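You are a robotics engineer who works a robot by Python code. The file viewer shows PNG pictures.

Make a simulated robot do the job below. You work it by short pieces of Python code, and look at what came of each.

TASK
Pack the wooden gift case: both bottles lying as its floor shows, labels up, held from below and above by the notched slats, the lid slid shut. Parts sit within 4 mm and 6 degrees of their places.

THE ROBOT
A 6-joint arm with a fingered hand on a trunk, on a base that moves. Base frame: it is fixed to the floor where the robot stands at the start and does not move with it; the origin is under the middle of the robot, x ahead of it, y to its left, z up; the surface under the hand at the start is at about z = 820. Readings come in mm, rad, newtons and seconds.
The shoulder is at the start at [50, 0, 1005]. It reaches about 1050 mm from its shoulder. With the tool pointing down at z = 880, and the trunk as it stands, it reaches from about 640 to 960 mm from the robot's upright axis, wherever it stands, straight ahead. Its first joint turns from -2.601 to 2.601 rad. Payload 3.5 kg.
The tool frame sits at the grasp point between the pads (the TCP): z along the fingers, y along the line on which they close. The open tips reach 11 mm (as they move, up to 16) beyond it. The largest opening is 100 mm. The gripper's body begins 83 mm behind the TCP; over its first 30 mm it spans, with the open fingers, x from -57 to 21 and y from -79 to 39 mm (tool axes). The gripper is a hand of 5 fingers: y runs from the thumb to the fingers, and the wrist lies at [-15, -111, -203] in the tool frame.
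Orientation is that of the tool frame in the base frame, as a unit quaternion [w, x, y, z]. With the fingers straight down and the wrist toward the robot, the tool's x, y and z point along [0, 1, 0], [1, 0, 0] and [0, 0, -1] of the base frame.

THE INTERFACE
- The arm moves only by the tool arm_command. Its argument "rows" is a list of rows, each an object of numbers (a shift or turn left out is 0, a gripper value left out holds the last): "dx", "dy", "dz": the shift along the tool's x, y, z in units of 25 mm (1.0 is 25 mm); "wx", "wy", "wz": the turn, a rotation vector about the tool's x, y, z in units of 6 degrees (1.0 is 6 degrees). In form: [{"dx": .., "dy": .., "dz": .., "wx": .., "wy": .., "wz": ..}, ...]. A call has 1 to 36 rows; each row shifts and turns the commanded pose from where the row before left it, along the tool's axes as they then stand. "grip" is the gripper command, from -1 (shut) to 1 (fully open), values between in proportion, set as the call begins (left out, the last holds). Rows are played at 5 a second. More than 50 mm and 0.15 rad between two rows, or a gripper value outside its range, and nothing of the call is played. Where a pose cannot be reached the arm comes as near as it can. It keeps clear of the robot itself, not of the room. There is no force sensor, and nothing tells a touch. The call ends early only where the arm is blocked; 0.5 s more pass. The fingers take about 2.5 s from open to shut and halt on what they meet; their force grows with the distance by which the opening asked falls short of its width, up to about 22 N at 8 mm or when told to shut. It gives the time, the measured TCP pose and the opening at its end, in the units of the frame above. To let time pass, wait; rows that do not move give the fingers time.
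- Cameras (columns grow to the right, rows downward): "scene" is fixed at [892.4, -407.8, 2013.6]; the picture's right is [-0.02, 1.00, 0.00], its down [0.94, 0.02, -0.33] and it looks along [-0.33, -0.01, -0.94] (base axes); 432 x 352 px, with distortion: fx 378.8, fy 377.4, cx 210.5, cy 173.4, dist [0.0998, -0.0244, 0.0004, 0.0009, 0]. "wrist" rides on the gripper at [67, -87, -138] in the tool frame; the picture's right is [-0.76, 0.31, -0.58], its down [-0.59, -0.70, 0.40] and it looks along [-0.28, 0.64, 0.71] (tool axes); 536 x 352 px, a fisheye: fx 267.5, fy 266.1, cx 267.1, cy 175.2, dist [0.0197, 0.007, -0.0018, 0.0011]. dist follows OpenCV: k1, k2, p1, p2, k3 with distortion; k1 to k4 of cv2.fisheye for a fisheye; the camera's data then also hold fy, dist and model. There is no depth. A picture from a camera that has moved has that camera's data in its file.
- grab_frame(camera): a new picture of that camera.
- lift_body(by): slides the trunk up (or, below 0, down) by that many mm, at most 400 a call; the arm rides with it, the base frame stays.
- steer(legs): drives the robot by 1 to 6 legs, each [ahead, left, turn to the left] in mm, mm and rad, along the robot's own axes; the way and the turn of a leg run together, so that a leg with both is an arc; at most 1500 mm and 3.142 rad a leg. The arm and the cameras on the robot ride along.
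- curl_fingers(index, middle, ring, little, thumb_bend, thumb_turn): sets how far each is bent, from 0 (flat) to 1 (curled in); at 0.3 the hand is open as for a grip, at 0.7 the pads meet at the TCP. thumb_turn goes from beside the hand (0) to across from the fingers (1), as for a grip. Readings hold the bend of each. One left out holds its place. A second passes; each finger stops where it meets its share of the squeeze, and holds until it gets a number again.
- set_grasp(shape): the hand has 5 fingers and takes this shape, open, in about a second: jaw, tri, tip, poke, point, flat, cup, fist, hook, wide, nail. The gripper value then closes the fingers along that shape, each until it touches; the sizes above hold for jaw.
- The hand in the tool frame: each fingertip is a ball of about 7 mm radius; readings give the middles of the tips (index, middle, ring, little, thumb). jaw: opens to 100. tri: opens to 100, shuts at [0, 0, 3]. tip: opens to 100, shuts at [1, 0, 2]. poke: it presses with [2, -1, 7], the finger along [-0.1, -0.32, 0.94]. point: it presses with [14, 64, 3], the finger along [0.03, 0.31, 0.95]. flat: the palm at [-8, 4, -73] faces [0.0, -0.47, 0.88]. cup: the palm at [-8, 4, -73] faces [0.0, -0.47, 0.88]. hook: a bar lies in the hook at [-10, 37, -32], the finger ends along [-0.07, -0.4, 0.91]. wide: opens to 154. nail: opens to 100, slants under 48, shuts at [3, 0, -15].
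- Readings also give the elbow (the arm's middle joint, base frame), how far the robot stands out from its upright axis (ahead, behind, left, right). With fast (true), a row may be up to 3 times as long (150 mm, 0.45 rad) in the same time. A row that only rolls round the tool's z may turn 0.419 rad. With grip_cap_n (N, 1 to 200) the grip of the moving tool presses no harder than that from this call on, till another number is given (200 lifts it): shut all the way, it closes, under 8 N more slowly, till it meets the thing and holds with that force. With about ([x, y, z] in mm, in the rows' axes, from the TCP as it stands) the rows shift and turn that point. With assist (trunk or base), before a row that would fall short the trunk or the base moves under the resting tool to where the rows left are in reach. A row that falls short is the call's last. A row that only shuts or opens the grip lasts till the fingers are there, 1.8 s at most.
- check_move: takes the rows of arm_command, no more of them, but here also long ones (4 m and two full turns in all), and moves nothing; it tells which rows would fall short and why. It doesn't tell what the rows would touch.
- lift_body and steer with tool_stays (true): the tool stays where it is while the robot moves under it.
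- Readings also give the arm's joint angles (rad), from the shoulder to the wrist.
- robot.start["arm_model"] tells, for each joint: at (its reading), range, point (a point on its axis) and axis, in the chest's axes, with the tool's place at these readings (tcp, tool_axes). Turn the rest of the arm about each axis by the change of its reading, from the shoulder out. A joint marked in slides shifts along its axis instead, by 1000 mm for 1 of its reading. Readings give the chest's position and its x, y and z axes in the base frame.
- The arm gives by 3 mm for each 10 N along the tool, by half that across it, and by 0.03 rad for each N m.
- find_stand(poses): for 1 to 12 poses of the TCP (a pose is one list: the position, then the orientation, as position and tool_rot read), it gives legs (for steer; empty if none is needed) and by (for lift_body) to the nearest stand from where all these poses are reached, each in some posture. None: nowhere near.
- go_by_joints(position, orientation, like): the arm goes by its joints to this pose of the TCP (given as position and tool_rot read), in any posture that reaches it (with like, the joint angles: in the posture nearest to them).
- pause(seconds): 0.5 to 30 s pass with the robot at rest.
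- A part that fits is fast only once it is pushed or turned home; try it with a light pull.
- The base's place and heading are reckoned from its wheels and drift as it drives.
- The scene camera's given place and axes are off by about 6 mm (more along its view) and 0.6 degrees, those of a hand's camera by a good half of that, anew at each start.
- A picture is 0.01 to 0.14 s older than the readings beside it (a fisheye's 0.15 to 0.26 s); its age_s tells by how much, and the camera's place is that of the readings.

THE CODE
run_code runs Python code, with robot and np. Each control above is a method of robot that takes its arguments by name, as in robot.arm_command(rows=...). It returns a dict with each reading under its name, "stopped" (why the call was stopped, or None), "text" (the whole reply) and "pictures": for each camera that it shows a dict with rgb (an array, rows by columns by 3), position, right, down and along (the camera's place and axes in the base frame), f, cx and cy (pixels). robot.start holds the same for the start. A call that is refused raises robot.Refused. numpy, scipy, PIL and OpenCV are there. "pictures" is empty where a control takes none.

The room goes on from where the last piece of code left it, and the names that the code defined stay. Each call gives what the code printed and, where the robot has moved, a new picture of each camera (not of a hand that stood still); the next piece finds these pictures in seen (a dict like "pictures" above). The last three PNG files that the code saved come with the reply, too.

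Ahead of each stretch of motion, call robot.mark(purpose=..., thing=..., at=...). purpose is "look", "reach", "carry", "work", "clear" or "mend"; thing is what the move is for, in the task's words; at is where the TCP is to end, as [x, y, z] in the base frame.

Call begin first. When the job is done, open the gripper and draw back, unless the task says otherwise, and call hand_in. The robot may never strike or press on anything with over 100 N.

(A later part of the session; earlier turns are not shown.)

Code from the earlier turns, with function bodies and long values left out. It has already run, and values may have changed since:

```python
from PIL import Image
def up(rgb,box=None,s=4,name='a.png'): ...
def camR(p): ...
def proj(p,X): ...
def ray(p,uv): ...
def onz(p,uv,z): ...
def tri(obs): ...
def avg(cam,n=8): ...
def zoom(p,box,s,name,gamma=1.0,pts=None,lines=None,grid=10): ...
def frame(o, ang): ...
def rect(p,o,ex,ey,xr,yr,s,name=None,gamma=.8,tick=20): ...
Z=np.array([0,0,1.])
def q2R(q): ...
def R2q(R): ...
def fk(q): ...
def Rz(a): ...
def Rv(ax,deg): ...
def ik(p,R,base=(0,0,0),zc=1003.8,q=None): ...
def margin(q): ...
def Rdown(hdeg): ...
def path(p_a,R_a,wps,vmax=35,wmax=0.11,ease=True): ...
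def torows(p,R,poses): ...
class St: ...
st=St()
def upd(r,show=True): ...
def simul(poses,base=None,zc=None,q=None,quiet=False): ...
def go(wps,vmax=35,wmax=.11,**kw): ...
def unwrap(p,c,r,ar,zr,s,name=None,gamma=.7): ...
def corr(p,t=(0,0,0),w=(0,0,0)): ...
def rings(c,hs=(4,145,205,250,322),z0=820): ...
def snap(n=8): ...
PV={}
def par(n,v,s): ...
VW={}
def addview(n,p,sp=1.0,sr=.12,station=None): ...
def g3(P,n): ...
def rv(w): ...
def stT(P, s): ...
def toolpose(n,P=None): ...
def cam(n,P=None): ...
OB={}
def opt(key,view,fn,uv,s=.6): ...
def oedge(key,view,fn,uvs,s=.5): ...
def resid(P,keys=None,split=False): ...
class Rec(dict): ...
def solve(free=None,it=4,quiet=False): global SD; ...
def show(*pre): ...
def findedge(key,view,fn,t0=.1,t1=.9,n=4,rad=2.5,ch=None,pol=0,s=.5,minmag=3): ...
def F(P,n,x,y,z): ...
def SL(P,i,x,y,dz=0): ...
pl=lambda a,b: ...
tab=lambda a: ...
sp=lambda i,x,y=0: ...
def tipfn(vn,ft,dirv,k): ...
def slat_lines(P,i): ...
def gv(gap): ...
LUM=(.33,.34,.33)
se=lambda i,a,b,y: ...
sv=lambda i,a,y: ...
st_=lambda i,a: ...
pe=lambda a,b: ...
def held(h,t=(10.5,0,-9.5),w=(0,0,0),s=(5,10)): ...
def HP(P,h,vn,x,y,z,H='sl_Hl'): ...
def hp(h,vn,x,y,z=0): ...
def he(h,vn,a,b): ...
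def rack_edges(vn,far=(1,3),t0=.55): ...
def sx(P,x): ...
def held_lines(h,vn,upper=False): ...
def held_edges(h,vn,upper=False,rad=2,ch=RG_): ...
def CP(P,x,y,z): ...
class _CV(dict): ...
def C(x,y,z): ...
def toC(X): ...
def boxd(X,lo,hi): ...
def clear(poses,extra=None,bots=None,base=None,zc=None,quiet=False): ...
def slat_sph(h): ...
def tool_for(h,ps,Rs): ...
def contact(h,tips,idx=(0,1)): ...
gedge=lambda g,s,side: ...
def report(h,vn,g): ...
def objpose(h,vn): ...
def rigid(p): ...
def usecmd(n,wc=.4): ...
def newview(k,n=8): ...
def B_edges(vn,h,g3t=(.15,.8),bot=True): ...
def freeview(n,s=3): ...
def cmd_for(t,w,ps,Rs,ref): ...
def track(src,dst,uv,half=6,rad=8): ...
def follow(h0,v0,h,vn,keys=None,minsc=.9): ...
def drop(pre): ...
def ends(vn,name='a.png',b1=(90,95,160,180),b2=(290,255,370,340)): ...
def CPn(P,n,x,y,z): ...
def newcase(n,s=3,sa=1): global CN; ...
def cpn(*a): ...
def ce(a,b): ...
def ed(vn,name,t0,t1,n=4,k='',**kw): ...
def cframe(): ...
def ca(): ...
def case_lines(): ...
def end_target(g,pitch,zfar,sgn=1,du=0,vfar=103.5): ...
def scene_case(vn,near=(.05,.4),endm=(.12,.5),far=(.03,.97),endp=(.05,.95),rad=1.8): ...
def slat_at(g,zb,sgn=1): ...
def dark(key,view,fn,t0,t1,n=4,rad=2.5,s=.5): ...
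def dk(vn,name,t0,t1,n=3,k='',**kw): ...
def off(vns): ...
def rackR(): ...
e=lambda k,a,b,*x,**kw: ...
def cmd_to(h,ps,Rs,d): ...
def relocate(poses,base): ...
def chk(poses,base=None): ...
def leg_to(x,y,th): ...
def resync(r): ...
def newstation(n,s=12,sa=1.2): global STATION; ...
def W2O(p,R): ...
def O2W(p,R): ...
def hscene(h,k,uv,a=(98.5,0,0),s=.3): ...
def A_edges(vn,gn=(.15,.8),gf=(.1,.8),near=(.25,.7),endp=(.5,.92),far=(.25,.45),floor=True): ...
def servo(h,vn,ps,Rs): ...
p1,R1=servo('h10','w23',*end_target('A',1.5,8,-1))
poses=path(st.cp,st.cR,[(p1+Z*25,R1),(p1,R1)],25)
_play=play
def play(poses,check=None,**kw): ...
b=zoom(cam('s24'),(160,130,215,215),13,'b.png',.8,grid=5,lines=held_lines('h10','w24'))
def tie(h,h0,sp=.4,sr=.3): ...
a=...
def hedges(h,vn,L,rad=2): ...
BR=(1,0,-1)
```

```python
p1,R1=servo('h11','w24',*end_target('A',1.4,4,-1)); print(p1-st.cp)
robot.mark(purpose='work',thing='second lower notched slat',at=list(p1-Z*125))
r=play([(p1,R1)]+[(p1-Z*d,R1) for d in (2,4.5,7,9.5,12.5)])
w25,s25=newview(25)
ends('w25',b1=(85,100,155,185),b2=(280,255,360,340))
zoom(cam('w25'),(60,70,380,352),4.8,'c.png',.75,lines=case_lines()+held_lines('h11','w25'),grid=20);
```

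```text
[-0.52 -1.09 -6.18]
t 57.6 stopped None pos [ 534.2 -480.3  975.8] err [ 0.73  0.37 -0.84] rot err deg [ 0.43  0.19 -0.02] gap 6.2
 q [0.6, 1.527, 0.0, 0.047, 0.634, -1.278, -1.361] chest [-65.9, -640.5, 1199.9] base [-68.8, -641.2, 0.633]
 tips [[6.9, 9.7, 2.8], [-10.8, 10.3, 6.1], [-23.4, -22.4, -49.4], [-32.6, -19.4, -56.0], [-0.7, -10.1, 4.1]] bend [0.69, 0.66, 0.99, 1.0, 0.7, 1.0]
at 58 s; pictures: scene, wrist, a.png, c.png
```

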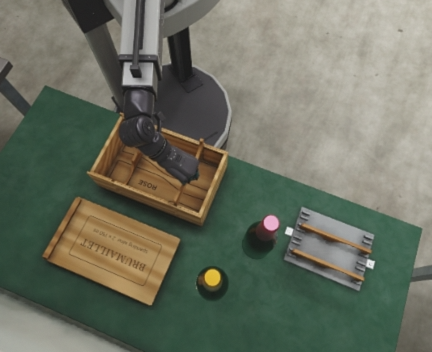

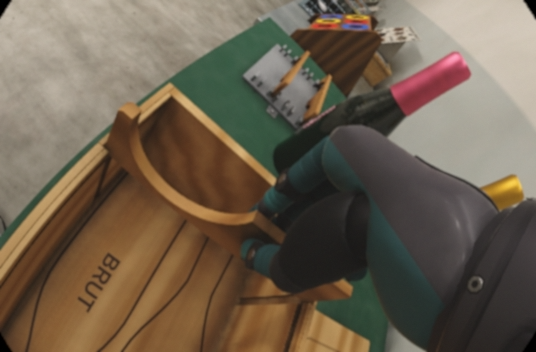

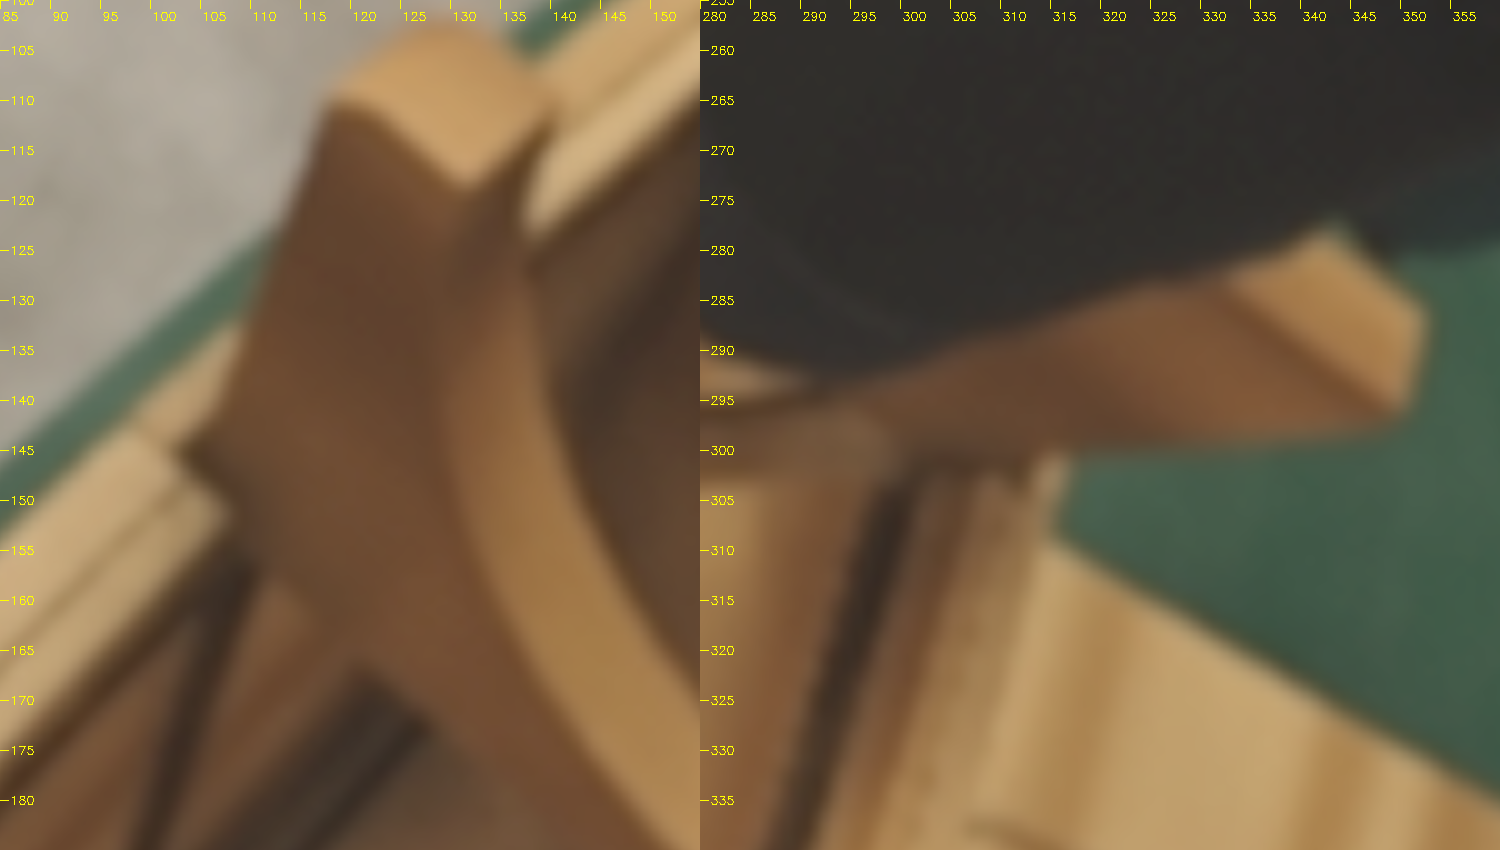

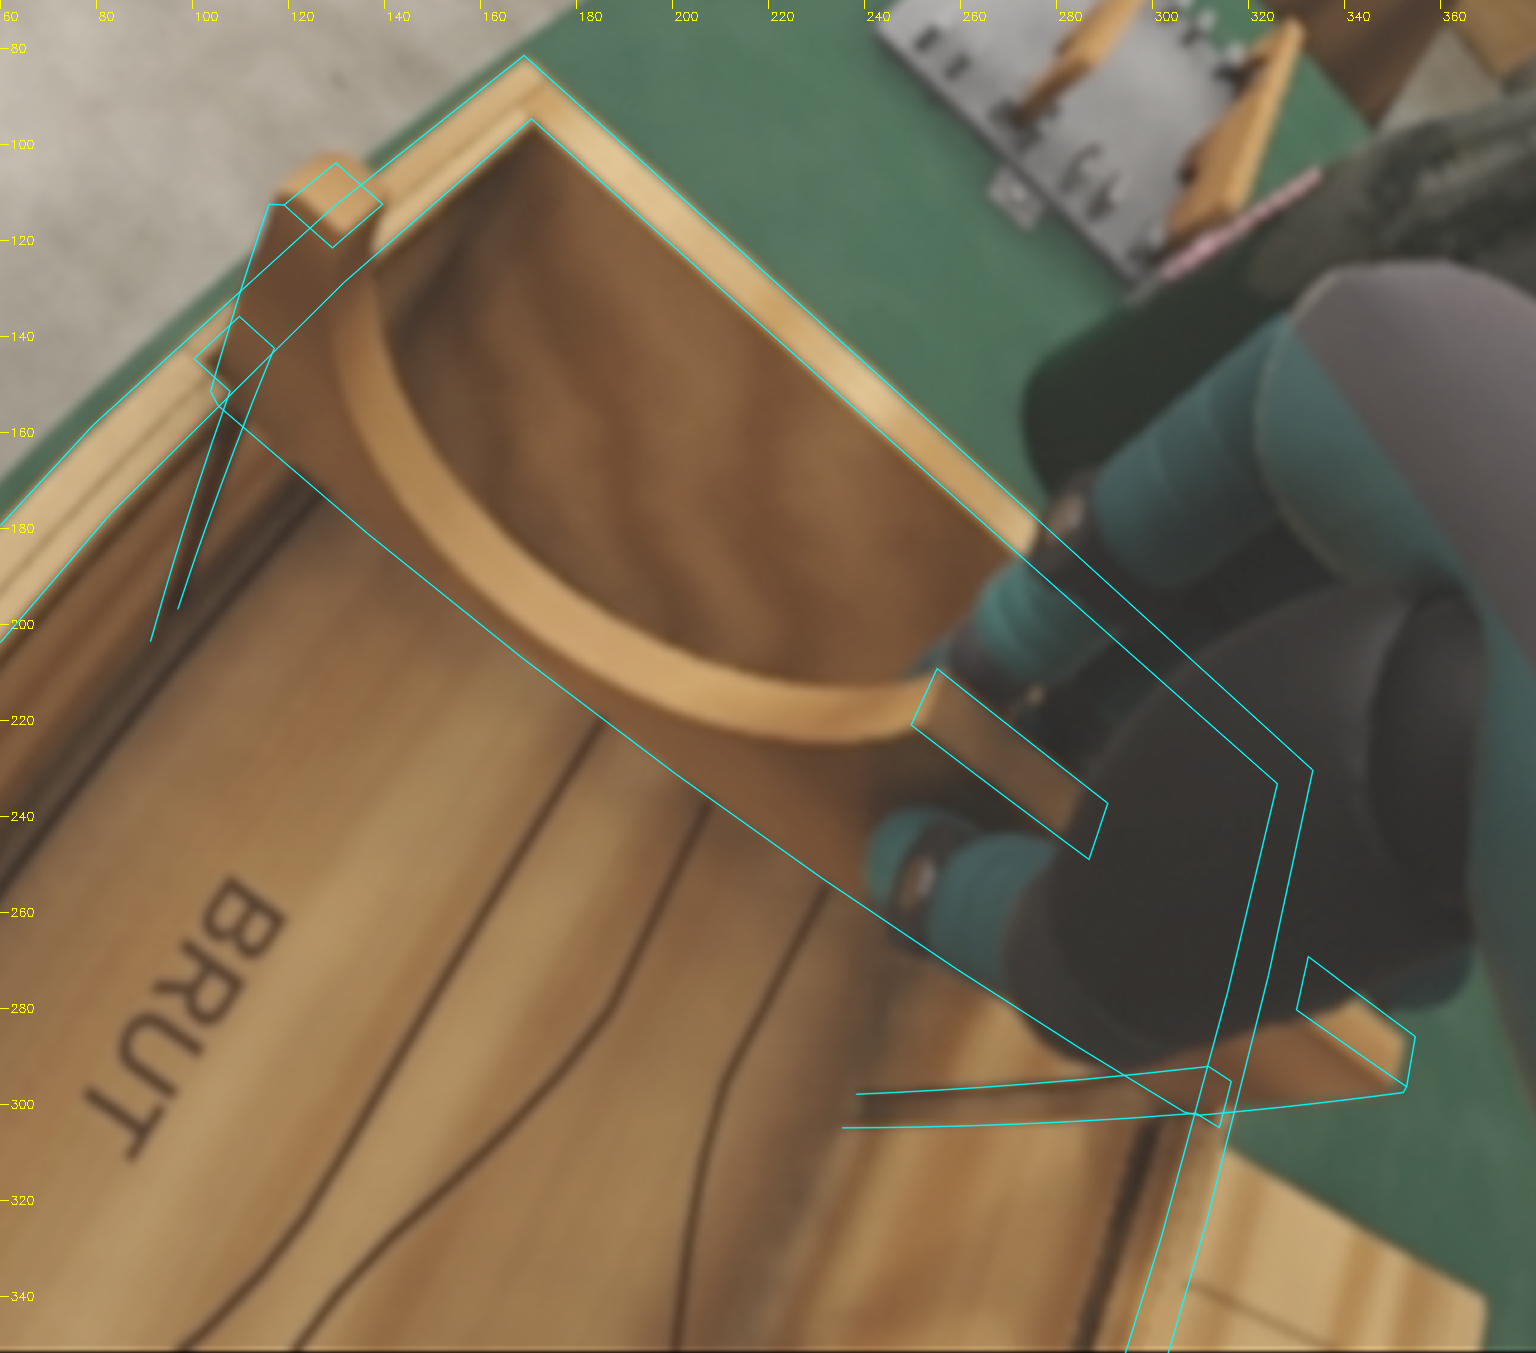

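```python
held('h12',g3(PV,'h11t'),g3(PV,'h11w'),(1,3)); contact('h12',w25['r']['fingertips'])
for j,(a,uv) in enumerate([(('d',-1),(131.3,119.3)),(('Lb',-1),(121.2,110.7)),(('E',-1,.04),(117.7,110.3)),(('-Lb',-1),(350.6,296.6)),(('-Lb',1),(353,286.3))]): opt('h12_%d'%j,'w25',hp('h12','w25',*a),uv,.7)
opt('c25_2','w25',cpn('A-gw','-W+T','H'),(108.3,150.8),.7)
solve()
for _ in range(2):
    A_edges('w25',near=(.27,.55),endp=(.45,.92),far=(.27,.33)); drop('w25far'); findedge('w25g2','w25',gedge('A','-','+'),.3,.8,3,ch=LUM,rad=1.5,minmag=2); ed('w25','neari',.27,.5)
    hedges('h12','w25',dict(vp=(('E',-1,0),('E',-1,1),.08,.75,3,LUM),vm=(('-E',-1,0),('-E',-1,1),.1,.7,3,BR),b1=((0,-1,1),(55,-1,1),0,1,3,LUM)))
    solve()
show('h11','h12','w25'); report('h12','w25','A')
```

```text
rms 0.5 worst [('h3sb', np.float64(2.2)), ('h10_7', np.float64(2.1)), ('w3s1f', np.float64(2.1)), ('w24near2', np.float64(1.9)), ('h7_6', np.float64(1.9)), ('h3_7', np.float64(1.7))]
rms 0.5 worst [('h3sb', np.float64(2.2)), ('h10_7', np.float64(2.1)), ('w3s1f', np.float64(2.1)), ('w24near2', np.float64(1.9)), ('h7_6', np.float64(1.9)), ('h3_7', np.float64(1.7))]
rms 0.5 worst [('h3sb', np.float64(2.2)), ('h10_7', np.float64(2.1)), ('w3s1f', np.float64(2.1)), ('w24near2', np.float64(1.9)), ('h7_6', np.float64(1.9)), ('h3_7', np.float64(1.7))]
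h11tx=10.49±0.57  h11wx=1.27±0.43  h11ty=1.03±0.50  h11wy=2.43±0.32  h11tz=-12.98±0.86  h11wz=2.10±0.21  w25tx=0.04±0.55  w25wx=-0.03±0.11  w25ty=-0.34±0.57  w25wy=-0.04±0.10  w25tz=0.72±0.54  w25wz=0.00±0.09  h12tx=9.92±0.60  h12wx=1.08±0.55  h12ty=1.20±0.52  h12wy=3.88±0.45  h12tz=-13.10±0.78  h12wz=2.05±0.29
('E', 0, 1) [   1.17 -104.34   -6.39]
('-E', 0, 1) [  1.28 102.96  -7.05]
('E', 0, 0) [   0.85 -104.18   43.85]
('-E', 0, 0) [  0.97 103.12  43.19]
at 58 s; pictures: none, as the robot has not moved
```

```python
def slat_at(g,zb,sgn=1,du=0): return C(PV['c_'+g]+du,0,zb+PV['sl_Hl']),Rdown(ca()-90*sgn)
p1,R1=servo('h12','w25',*slat_at('A',PV['c_H']-26,-1,.6))
r=play([(st.cp+(p1-st.cp)*f,R1) for f in (.25,.6,1)])
if abs(st.p[2]-st.cp[2])<3.5:
    p2,R2=servo('h12','w25',*slat_at('A',PV['c_F']-2.5,-1,.6))
    r=play(path(st.cp,st.cR,[(p2+Z*6,R2)],16)+[(p2+Z*3,R2),(p2,R2)])
    w26,s26=newview(26,4)
    zoom(cam('w26'),(40,20,400,352),4.2,'c.png',.75,lines=case_lines()+held_lines('h12','w26'),grid=20)
    print(toC(HP(PV,'h12','w26',0,0,1)))
```

```text
t 58.6 stopped None pos [ 535.4 -481.   958. ] err [1.54 0.22 0.6 ] rot err deg [ 0.34  0.08 -0.01] gap 6.4
 q [0.599, 1.494, 0.0, 0.049, 0.632, -1.248, -1.381] chest [-66.3, -640.4, 1200.0] base [-68.8, -641.2, 0.633]
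 tips [[6.9, 9.7, 2.8], [-10.8, 10.3, 6.1], [-23.4, -22.4, -49.4], [-32.6, -19.4, -56.0], [-0.7, -10.1, 4.1]] bend [0.69, 0.66, 0.99, 1.0, 0.7, 1.0]
t 61.0 stopped None pos [ 533.7 -480.8  864.6] err [-0.11  0.41  1.54] rot err deg [ 0.1   0.   -0.02] gap 0.2
 q [0.597, 1.321, 0.0, 0.063, 0.67, -1.107, -1.492] chest [-66.1, -640.5, 1199.9] base [-68.8, -641.2, 0.633]
 tips [[5.9, 6.3, 1.1], [-11.2, 4.8, 3.9], [-22.9, -20.9, -51.9], [-33.2, -19.6, -55.1], [0.1, -7.5, 3.3]] bend [0.71, 0.7, 1.0, 1.0, 0.7, 1.0]
[100.94   0.42   5.6 ]
at 61 s; pictures: scene, wrist, c.png
```

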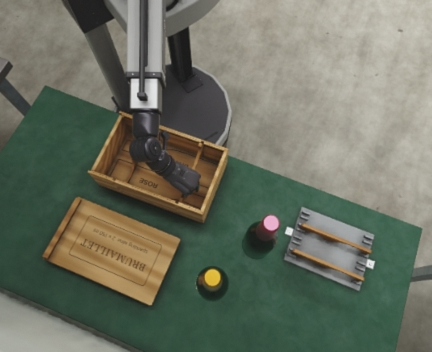

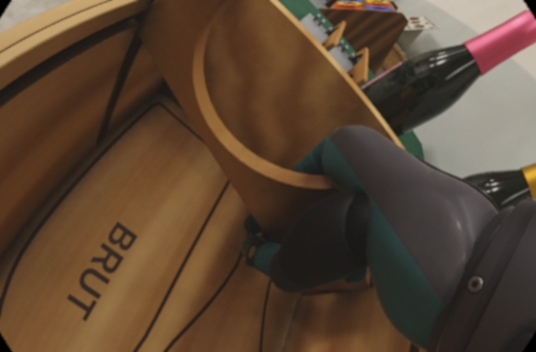

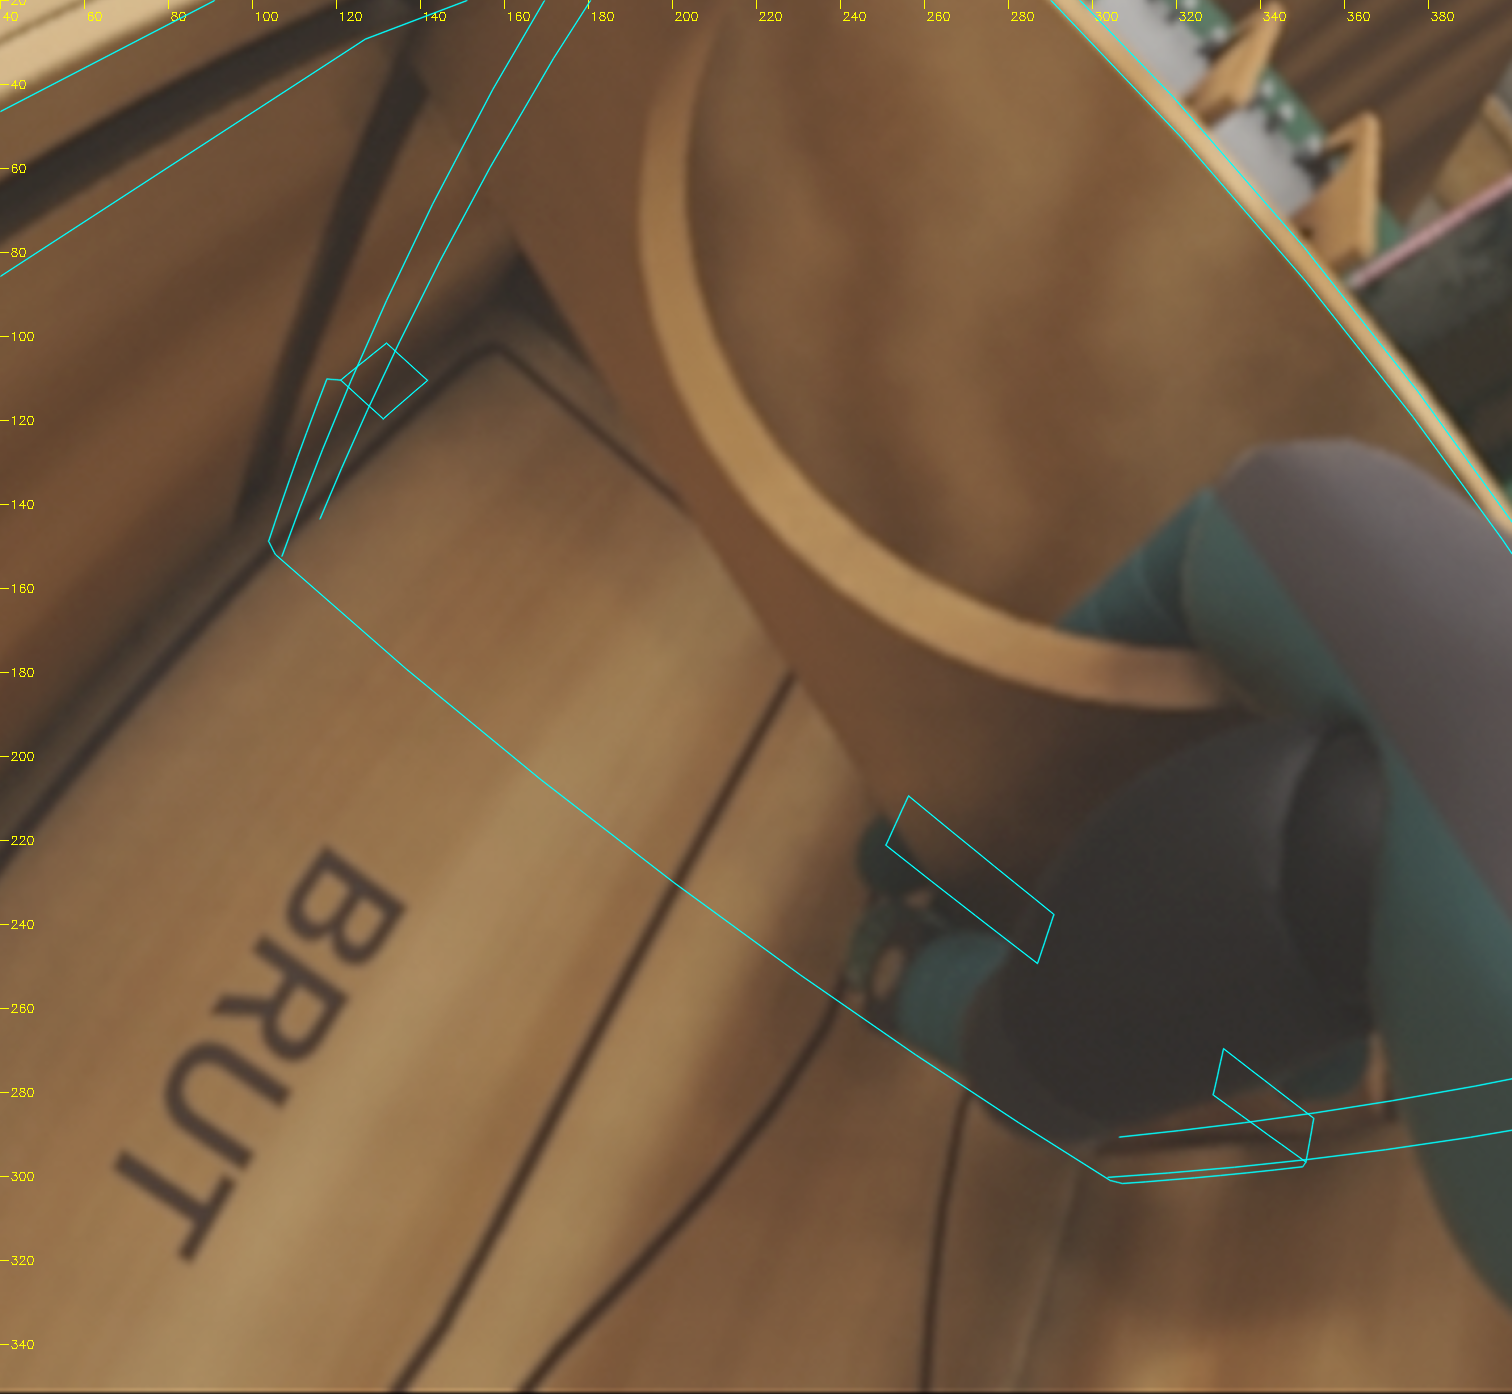

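```python
zoom(cam('w26'),(60,0,300,160),6.5,'a.png',.6,grid=10)
zoom(cam('w26'),(220,160,420,340),7.5,'b.png',.5,grid=10)
zoom(cam('s26'),(80,105,240,235),9,'c.png',0.8,lines=case_lines());
```

```text
at 61 s; pictures: a.png, b.png, c.png
```

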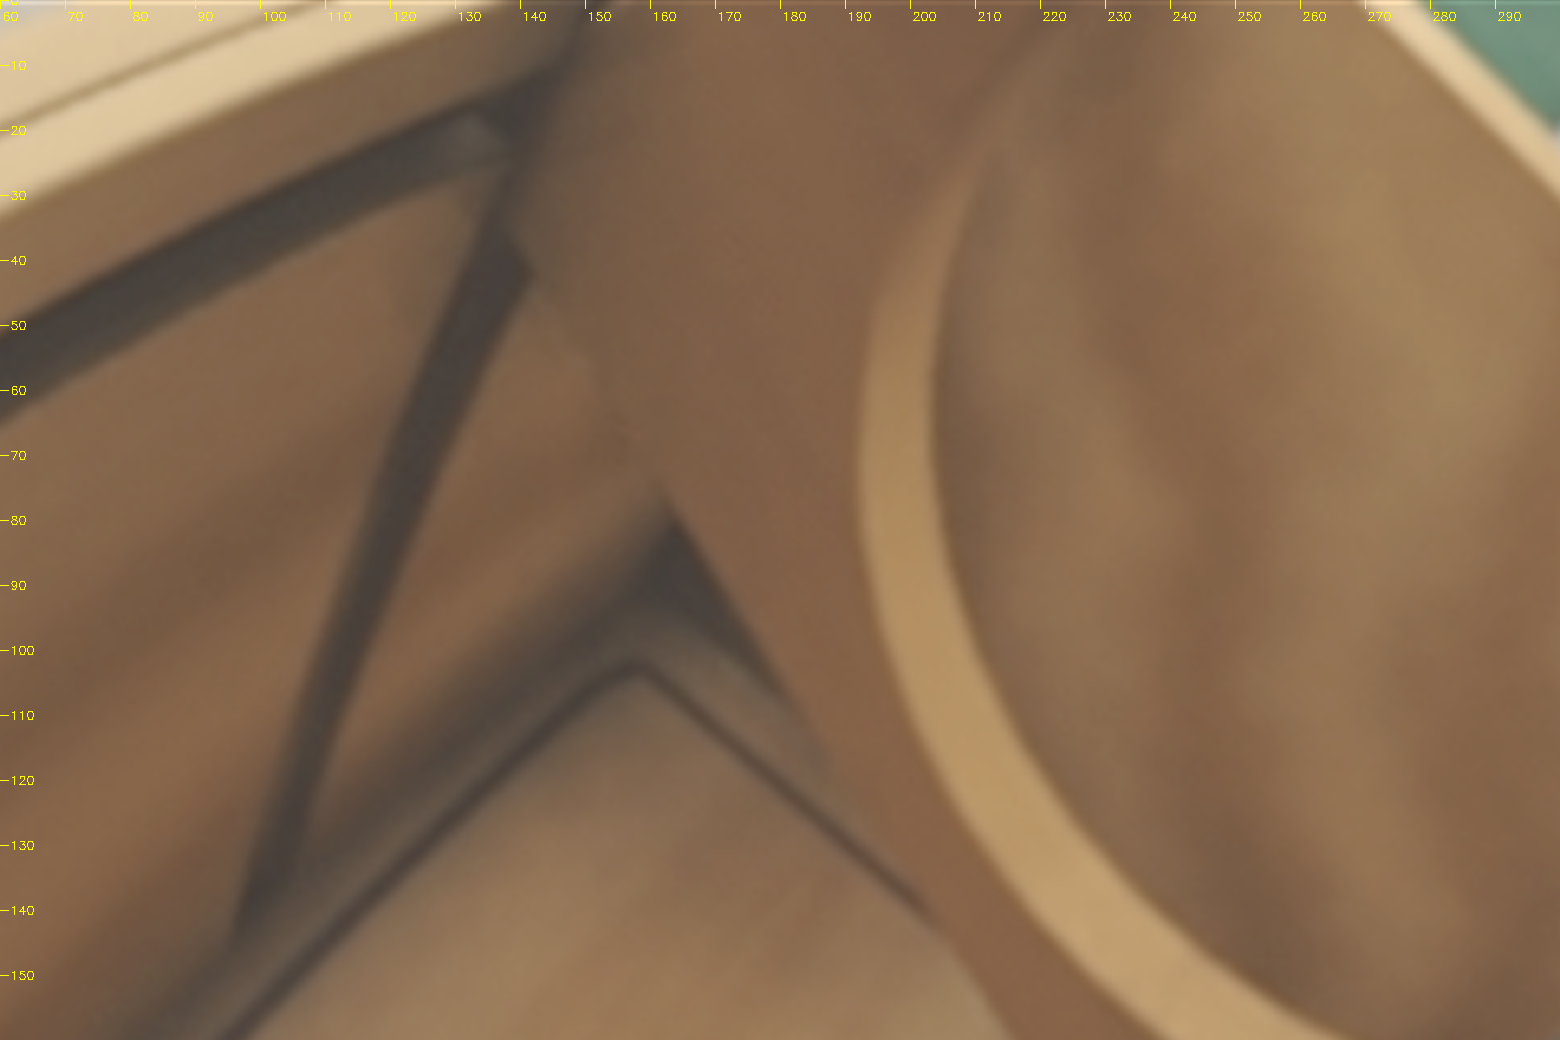

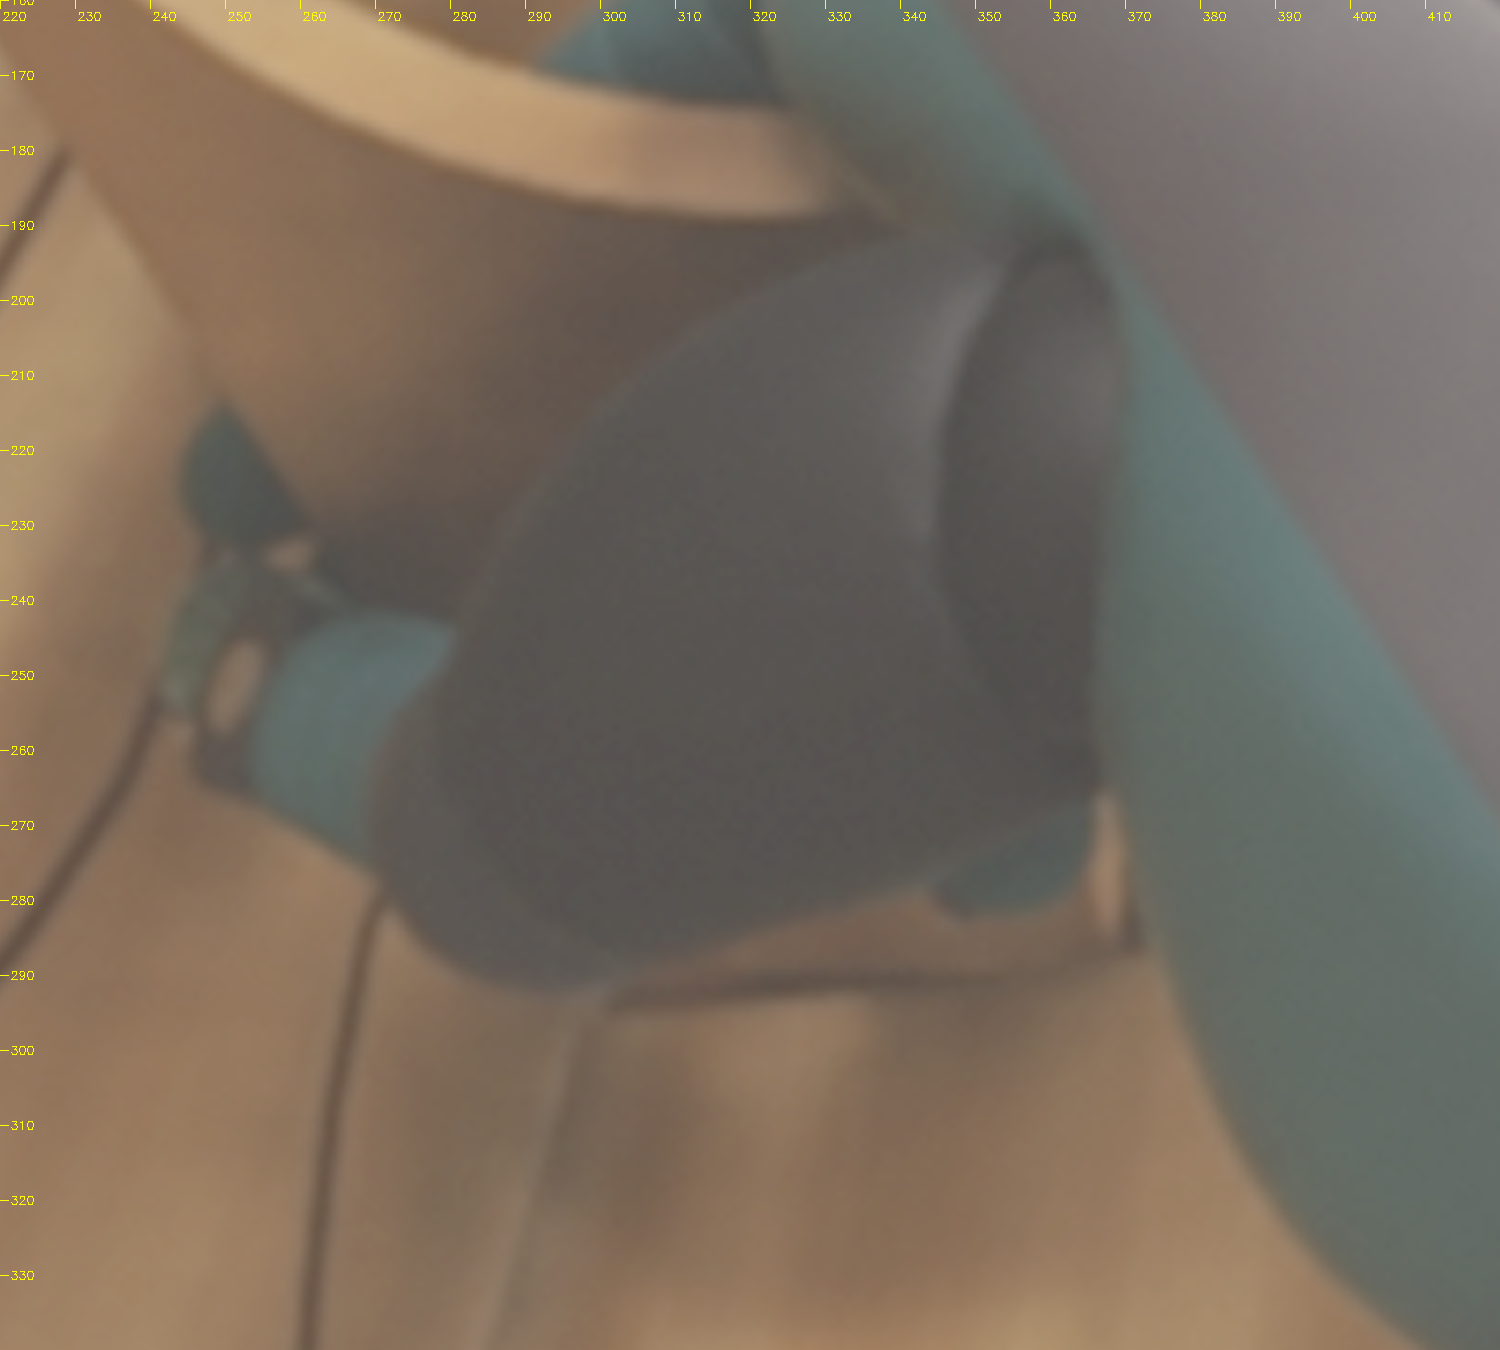

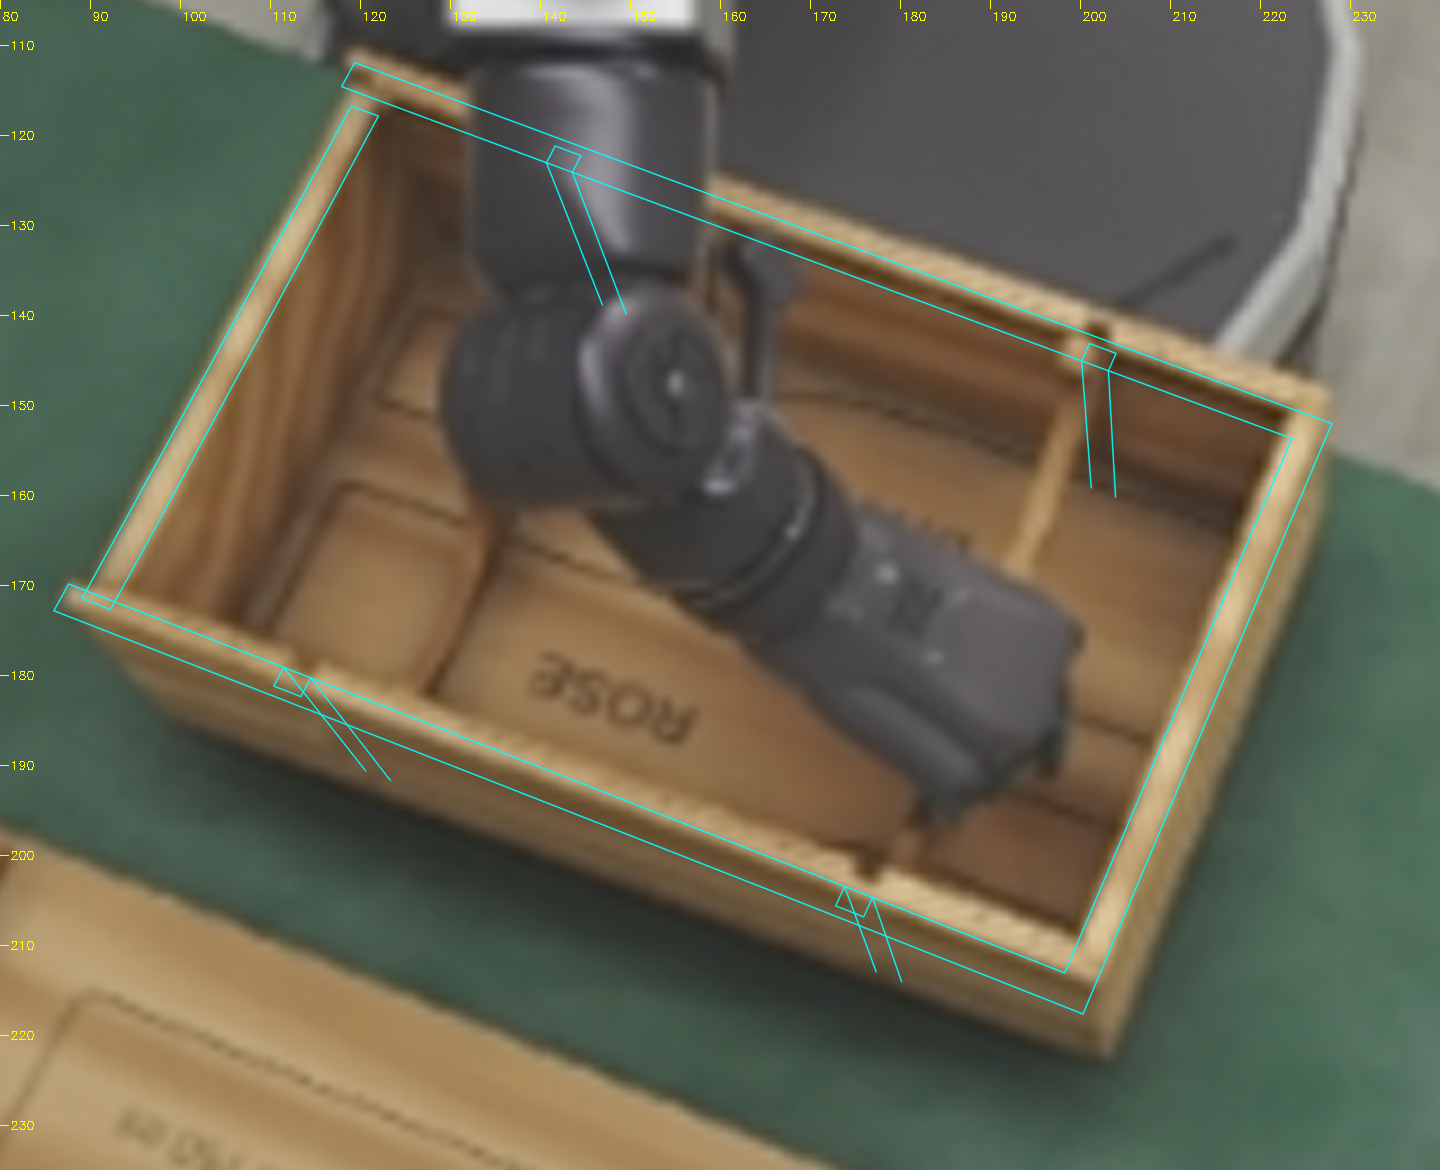

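```python
newcase('c4',10,3); vn='w26'
for j,(a,uv) in enumerate([(('L','W','H'),(202.5,213.7)),(('L','-W','H'),(228,148.5)),(('-L','W','H'),(86.3,171.5)),(('-L','-W','H'),(119.3,110.5))]): opt('cs26_%d'%j,'s26',cpn(*a),uv,1)
opt('c26_0',vn,cpn('bo+bl','-bv-br','F'),(158,101.7),1); opt('c26_1',vn,cpn('A-gw','-W+T','F'),(95,147),2); opt('c26_2',vn,cpn('A-gw','-W+T','G0'),(133.5,32),2)
solve()
for _ in range(2):
    scene_case('s26',near=(.05,.55),endm=(.12,.9)); dk(vn,'bO',.5,.95); dk(vn,'bI',.35,.95); dk(vn,'bB',.08,.45); ed(vn,'endp',.3,.8,ch=(1,0,0)); ed(vn,'endpi',.3,.8)
    findedge(vn+'g3',vn,gedge('A','+','-'),.3,.8,4,ch=LUM,rad=2.5,pol=1); findedge(vn+'g4',vn,gedge('A','-','-'),.3,.8,4,ch=LUM,rad=2.5,pol=-1); solve()
show('c3','c4','c_F','w26')
held('h13',(10,0,-45),(0,22,2),(20,20)); par('sl_R',44,1); par('sl_bx',49,1)
def oncircle(key,h,vn,uvs,y,s=.7,zc=0,cx='sl_bx',R='sl_R'):
    d=ray(VW[vn],uvs)@camR(VW[vn]).T
    def f(P,c):
        tp,tR=toolpose(vn,P); Rs=tR@rv(g3(P,h+'w')); o=Rs.T@(c['position']-tp-tR@g3(P,h+'t')); v=d@camR(c)@Rs
        X=o+v*((y*P['sl_T']-o[1])/v[:,1])[:,None]; return np.hypot(X[:,0]-P[cx],X[:,2]-zc*P['sl_Hl'])-P[R]
    OB[key]=('c',vn,f,None,s)
oedge('h13b',vn,he('h13',vn,('E',-1,1),('-E',-1,1)),[(163.3,79),(180,106),(205,143),(229,180),(249.5,213.5),(260,229)],.7)
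opt('h13c',vn,hp('h13',vn,'Lb',-1,1),(137,35),4)
oncircle('h13n','h13',vn,[(193.8,50),(192,75),(199,110),(215,140),(245,167),(280,183.2),(320,189)],-1,1); oncircle('h13f','h13',vn,[(203.2,65),(210,100),(235,138),(270,163),(310,173.5)],1,1)
hscene('h13',26,(199.3,144),s=.6)
OB['h13in']=('f',None,lambda P:[(HP(P,'h13','w26',x,0,.5)-CPn(P,'c4','A',0,0))@cframe()[1] for x in (-100,100)],None,1.0)
solve(it=8); show('h13','sl_R','sl_bx'); report('h13',vn,'A'); print('H',PV['c_H'],'tool in case',toC(toolpose(vn)[0]))
zoom(cam('w26'),(40,0,400,352),4,'c.png',.65,lines=case_lines()+held_lines('h13','w26'),grid=20);
```

```text
rms 0.5 worst [('h3sb', np.float64(2.2)), ('h10_7', np.float64(2.1)), ('w3s1f', np.float64(2.1)), ('w24near2', np.float64(2.0)), ('h7_6', np.float64(1.9)), ('h3_7', np.float64(1.7))]
rms 0.49 worst [('h3sb', np.float64(2.2)), ('h10_7', np.float64(2.1)), ('w3s1f', np.float64(2.1)), ('w24near2', np.float64(1.9)), ('h7_6', np.float64(1.9)), ('h3_7', np.float64(1.7))]
rms 0.49 worst [('h3sb', np.float64(2.2)), ('h10_7', np.float64(2.1)), ('w3s1f', np.float64(2.1)), ('w24near2', np.float64(1.9)), ('h7_6', np.float64(1.9)), ('h3_7', np.float64(1.7))]
c_F=7.43±1.41  c3_x=488.07±0.48  c3_y=-580.51±0.50  c3_a=-20.42±0.11  w26tx=0.06±0.57  w26wx=0.01±0.11  w26ty=0.61±0.62  w26wy=0.04±0.10  w26tz=-0.97±0.49  w26wz=0.00±0.11  c4_x=480.42±0.63  c4_y=-579.02±0.59  c4_a=-19.36±0.18
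rms 0.5 worst [('h3sb', np.float64(2.2)), ('h10_7', np.float64(2.1)), ('w3s1f', np.float64(2.1)), ('h7_6', np.float64(1.9)), ('w24near2', np.float64(1.9)), ('h13c', np.float64(1.9))]
h13tx=4.32±1.12  h13wx=2.04±2.49  h13ty=0.95±1.19  h13wy=27.89±0.53  h13tz=-70.77±1.71  h13wz=0.79±0.79  sl_R=43.23±0.58  sl_bx=49.62±0.85
('E', 0, 1) [  -0.25 -104.09  -16.65]
('-E', 0, 1) [  -0.6    85.32 -100.22]
('E', 0, 0) [  1.02 -83.83  29.27]
('-E', 0, 0) [  0.67 105.58 -54.3 ]
H 126.17903116721745 tool in case [101.89  20.21  43.37]
at 61 s; pictures: c.png
```

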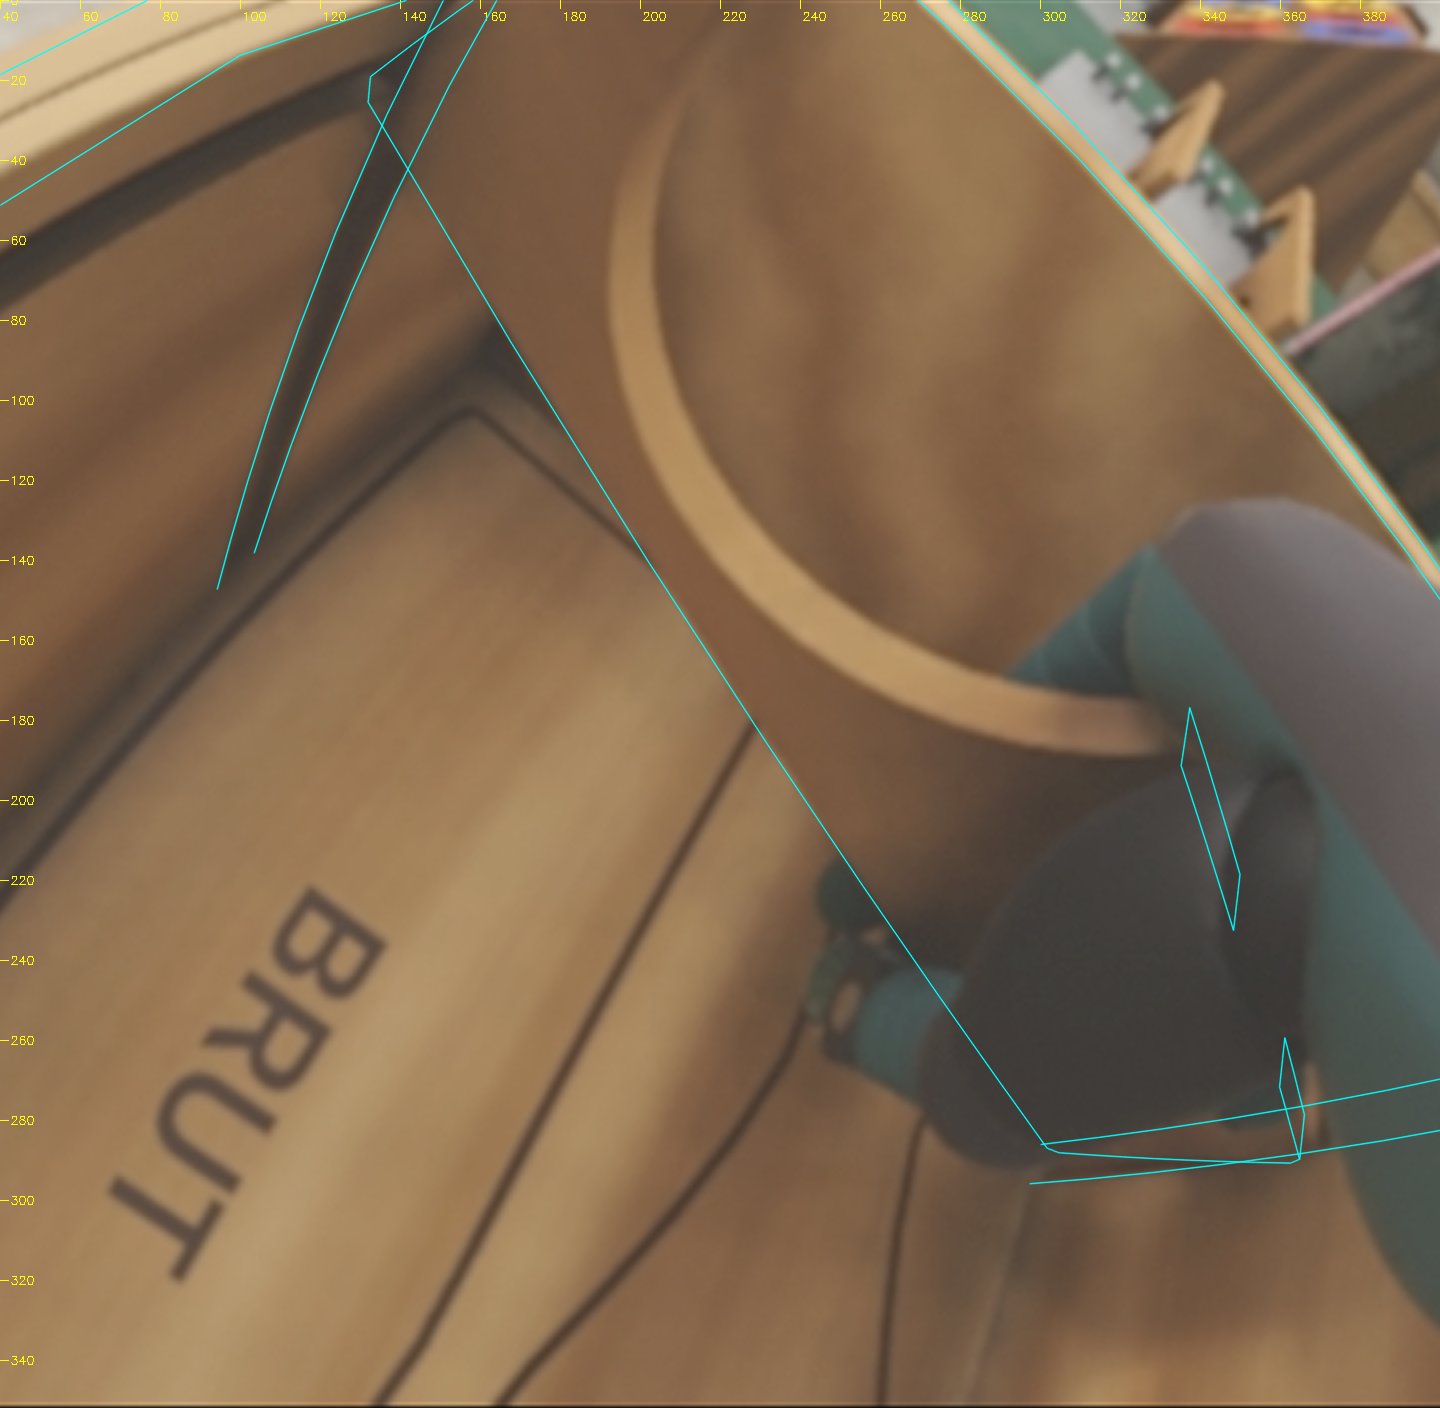

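```python
def wcmd(pw,Rw,ref):
    # world tool pose -> command, using the offset seen in view ref
    tp,tR=toolpose(ref); cp,cR=VW[ref]['cmd']; Rst,_=stT(PV,VW[ref]['station'])
    return cp+Rst.T@(pw-tp),Rst.T@(Rw@tR.T)@Rst@cR
o,U,V=cframe()
Rw=Rv(U,12)@Rdown(ca()+90); pw=C(PV['c_A'],13,97)
p1,R1=wcmd(pw,Rw,'w26'); p1=p1+Z*1
poses=[(st.cp+Z*12,st.cR)]+path(st.cp+Z*12,st.cR,[(st.cp+Z*30-V*2,st.cR),(p1,R1)],14,.07); simul(poses); print(chk(poses))
robot.mark(purpose='mend',thing='second lower notched slat',at=list(p1))
r=robot.curl_fingers(index=.62,middle=.61,thumb_bend=.61); upd(r)
r=play(poses)
w27,s27=newview(27)
zoom(cam('w27'),(40,0,400,352),4,'c.png',.65,lines=case_lines()+[[HP(PV,'h13','w26',*a) for a in [('E',-1,0),('E',-1,1),('-E',-1,1),('-E',-1,0),('E',-1,0)]]],grid=20)
zoom(cam('s27'),(150,120,240,225),12,'b.png',.8,grid=5);
```

```text
n 9 min margins [1.95 0.68 9.   0.23 2.18 0.59 1.52] min|q6| 1.12 end q [ 0.62  1.42  0.    0.1   0.68 -1.41 -1.27] max step [0.01 0.02 0.   0.01 0.01 0.06 0.04]
every row is in reach
fingertips at the last pose, as now bent (base frame): [[522.0, -473.0, 918.0], [537.0, -479.0, 911.0], [551.0, -511.0, 964.0], [562.0, -512.0, 964.0], [523.0, -488.0, 915.0]]
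t 62.3 stopped None pos [ 533.6 -480.8  864.6] err [-0.21  0.41  1.54] rot err deg [ 0.1   0.   -0.02] gap 23.6
 q [0.597, 1.321, 0.0, 0.063, 0.67, -1.107, -1.492] chest [-66.1, -640.5, 1199.9] base [-68.8, -641.2, 0.633]
 tips [[6.8, 18.3, 3.3], [-11.3, 17.7, 4.0], [-22.9, -20.9, -51.9], [-33.2, -19.6, -55.1], [-1.8, -18.6, 2.7]] bend [0.59, 0.61, 1.0, 1.0, 0.61, 1.0]
t 64.3 stopped None pos [ 527.2 -481.4  917.3] err [ 0.53 -1.54 -0.39] rot err deg [-0.   -0.14 -0.04] gap 23.8
 q [0.627, 1.419, 0.0, 0.098, 0.681, -1.41, -1.279] chest [-66.1, -640.5, 1199.9] base [-68.8, -641.2, 0.633]
 tips [[6.8, 18.3, 3.3], [-11.3, 18.9, 3.4], [-22.2, -21.4, -51.8], [-33.2, -19.6, -55.1], [-1.8, -18.6, 2.7]] bend [0.59, 0.61, 1.0, 1.0, 0.61, 1.0]
at 64 s; pictures: scene, wrist, c.png, b.png
```

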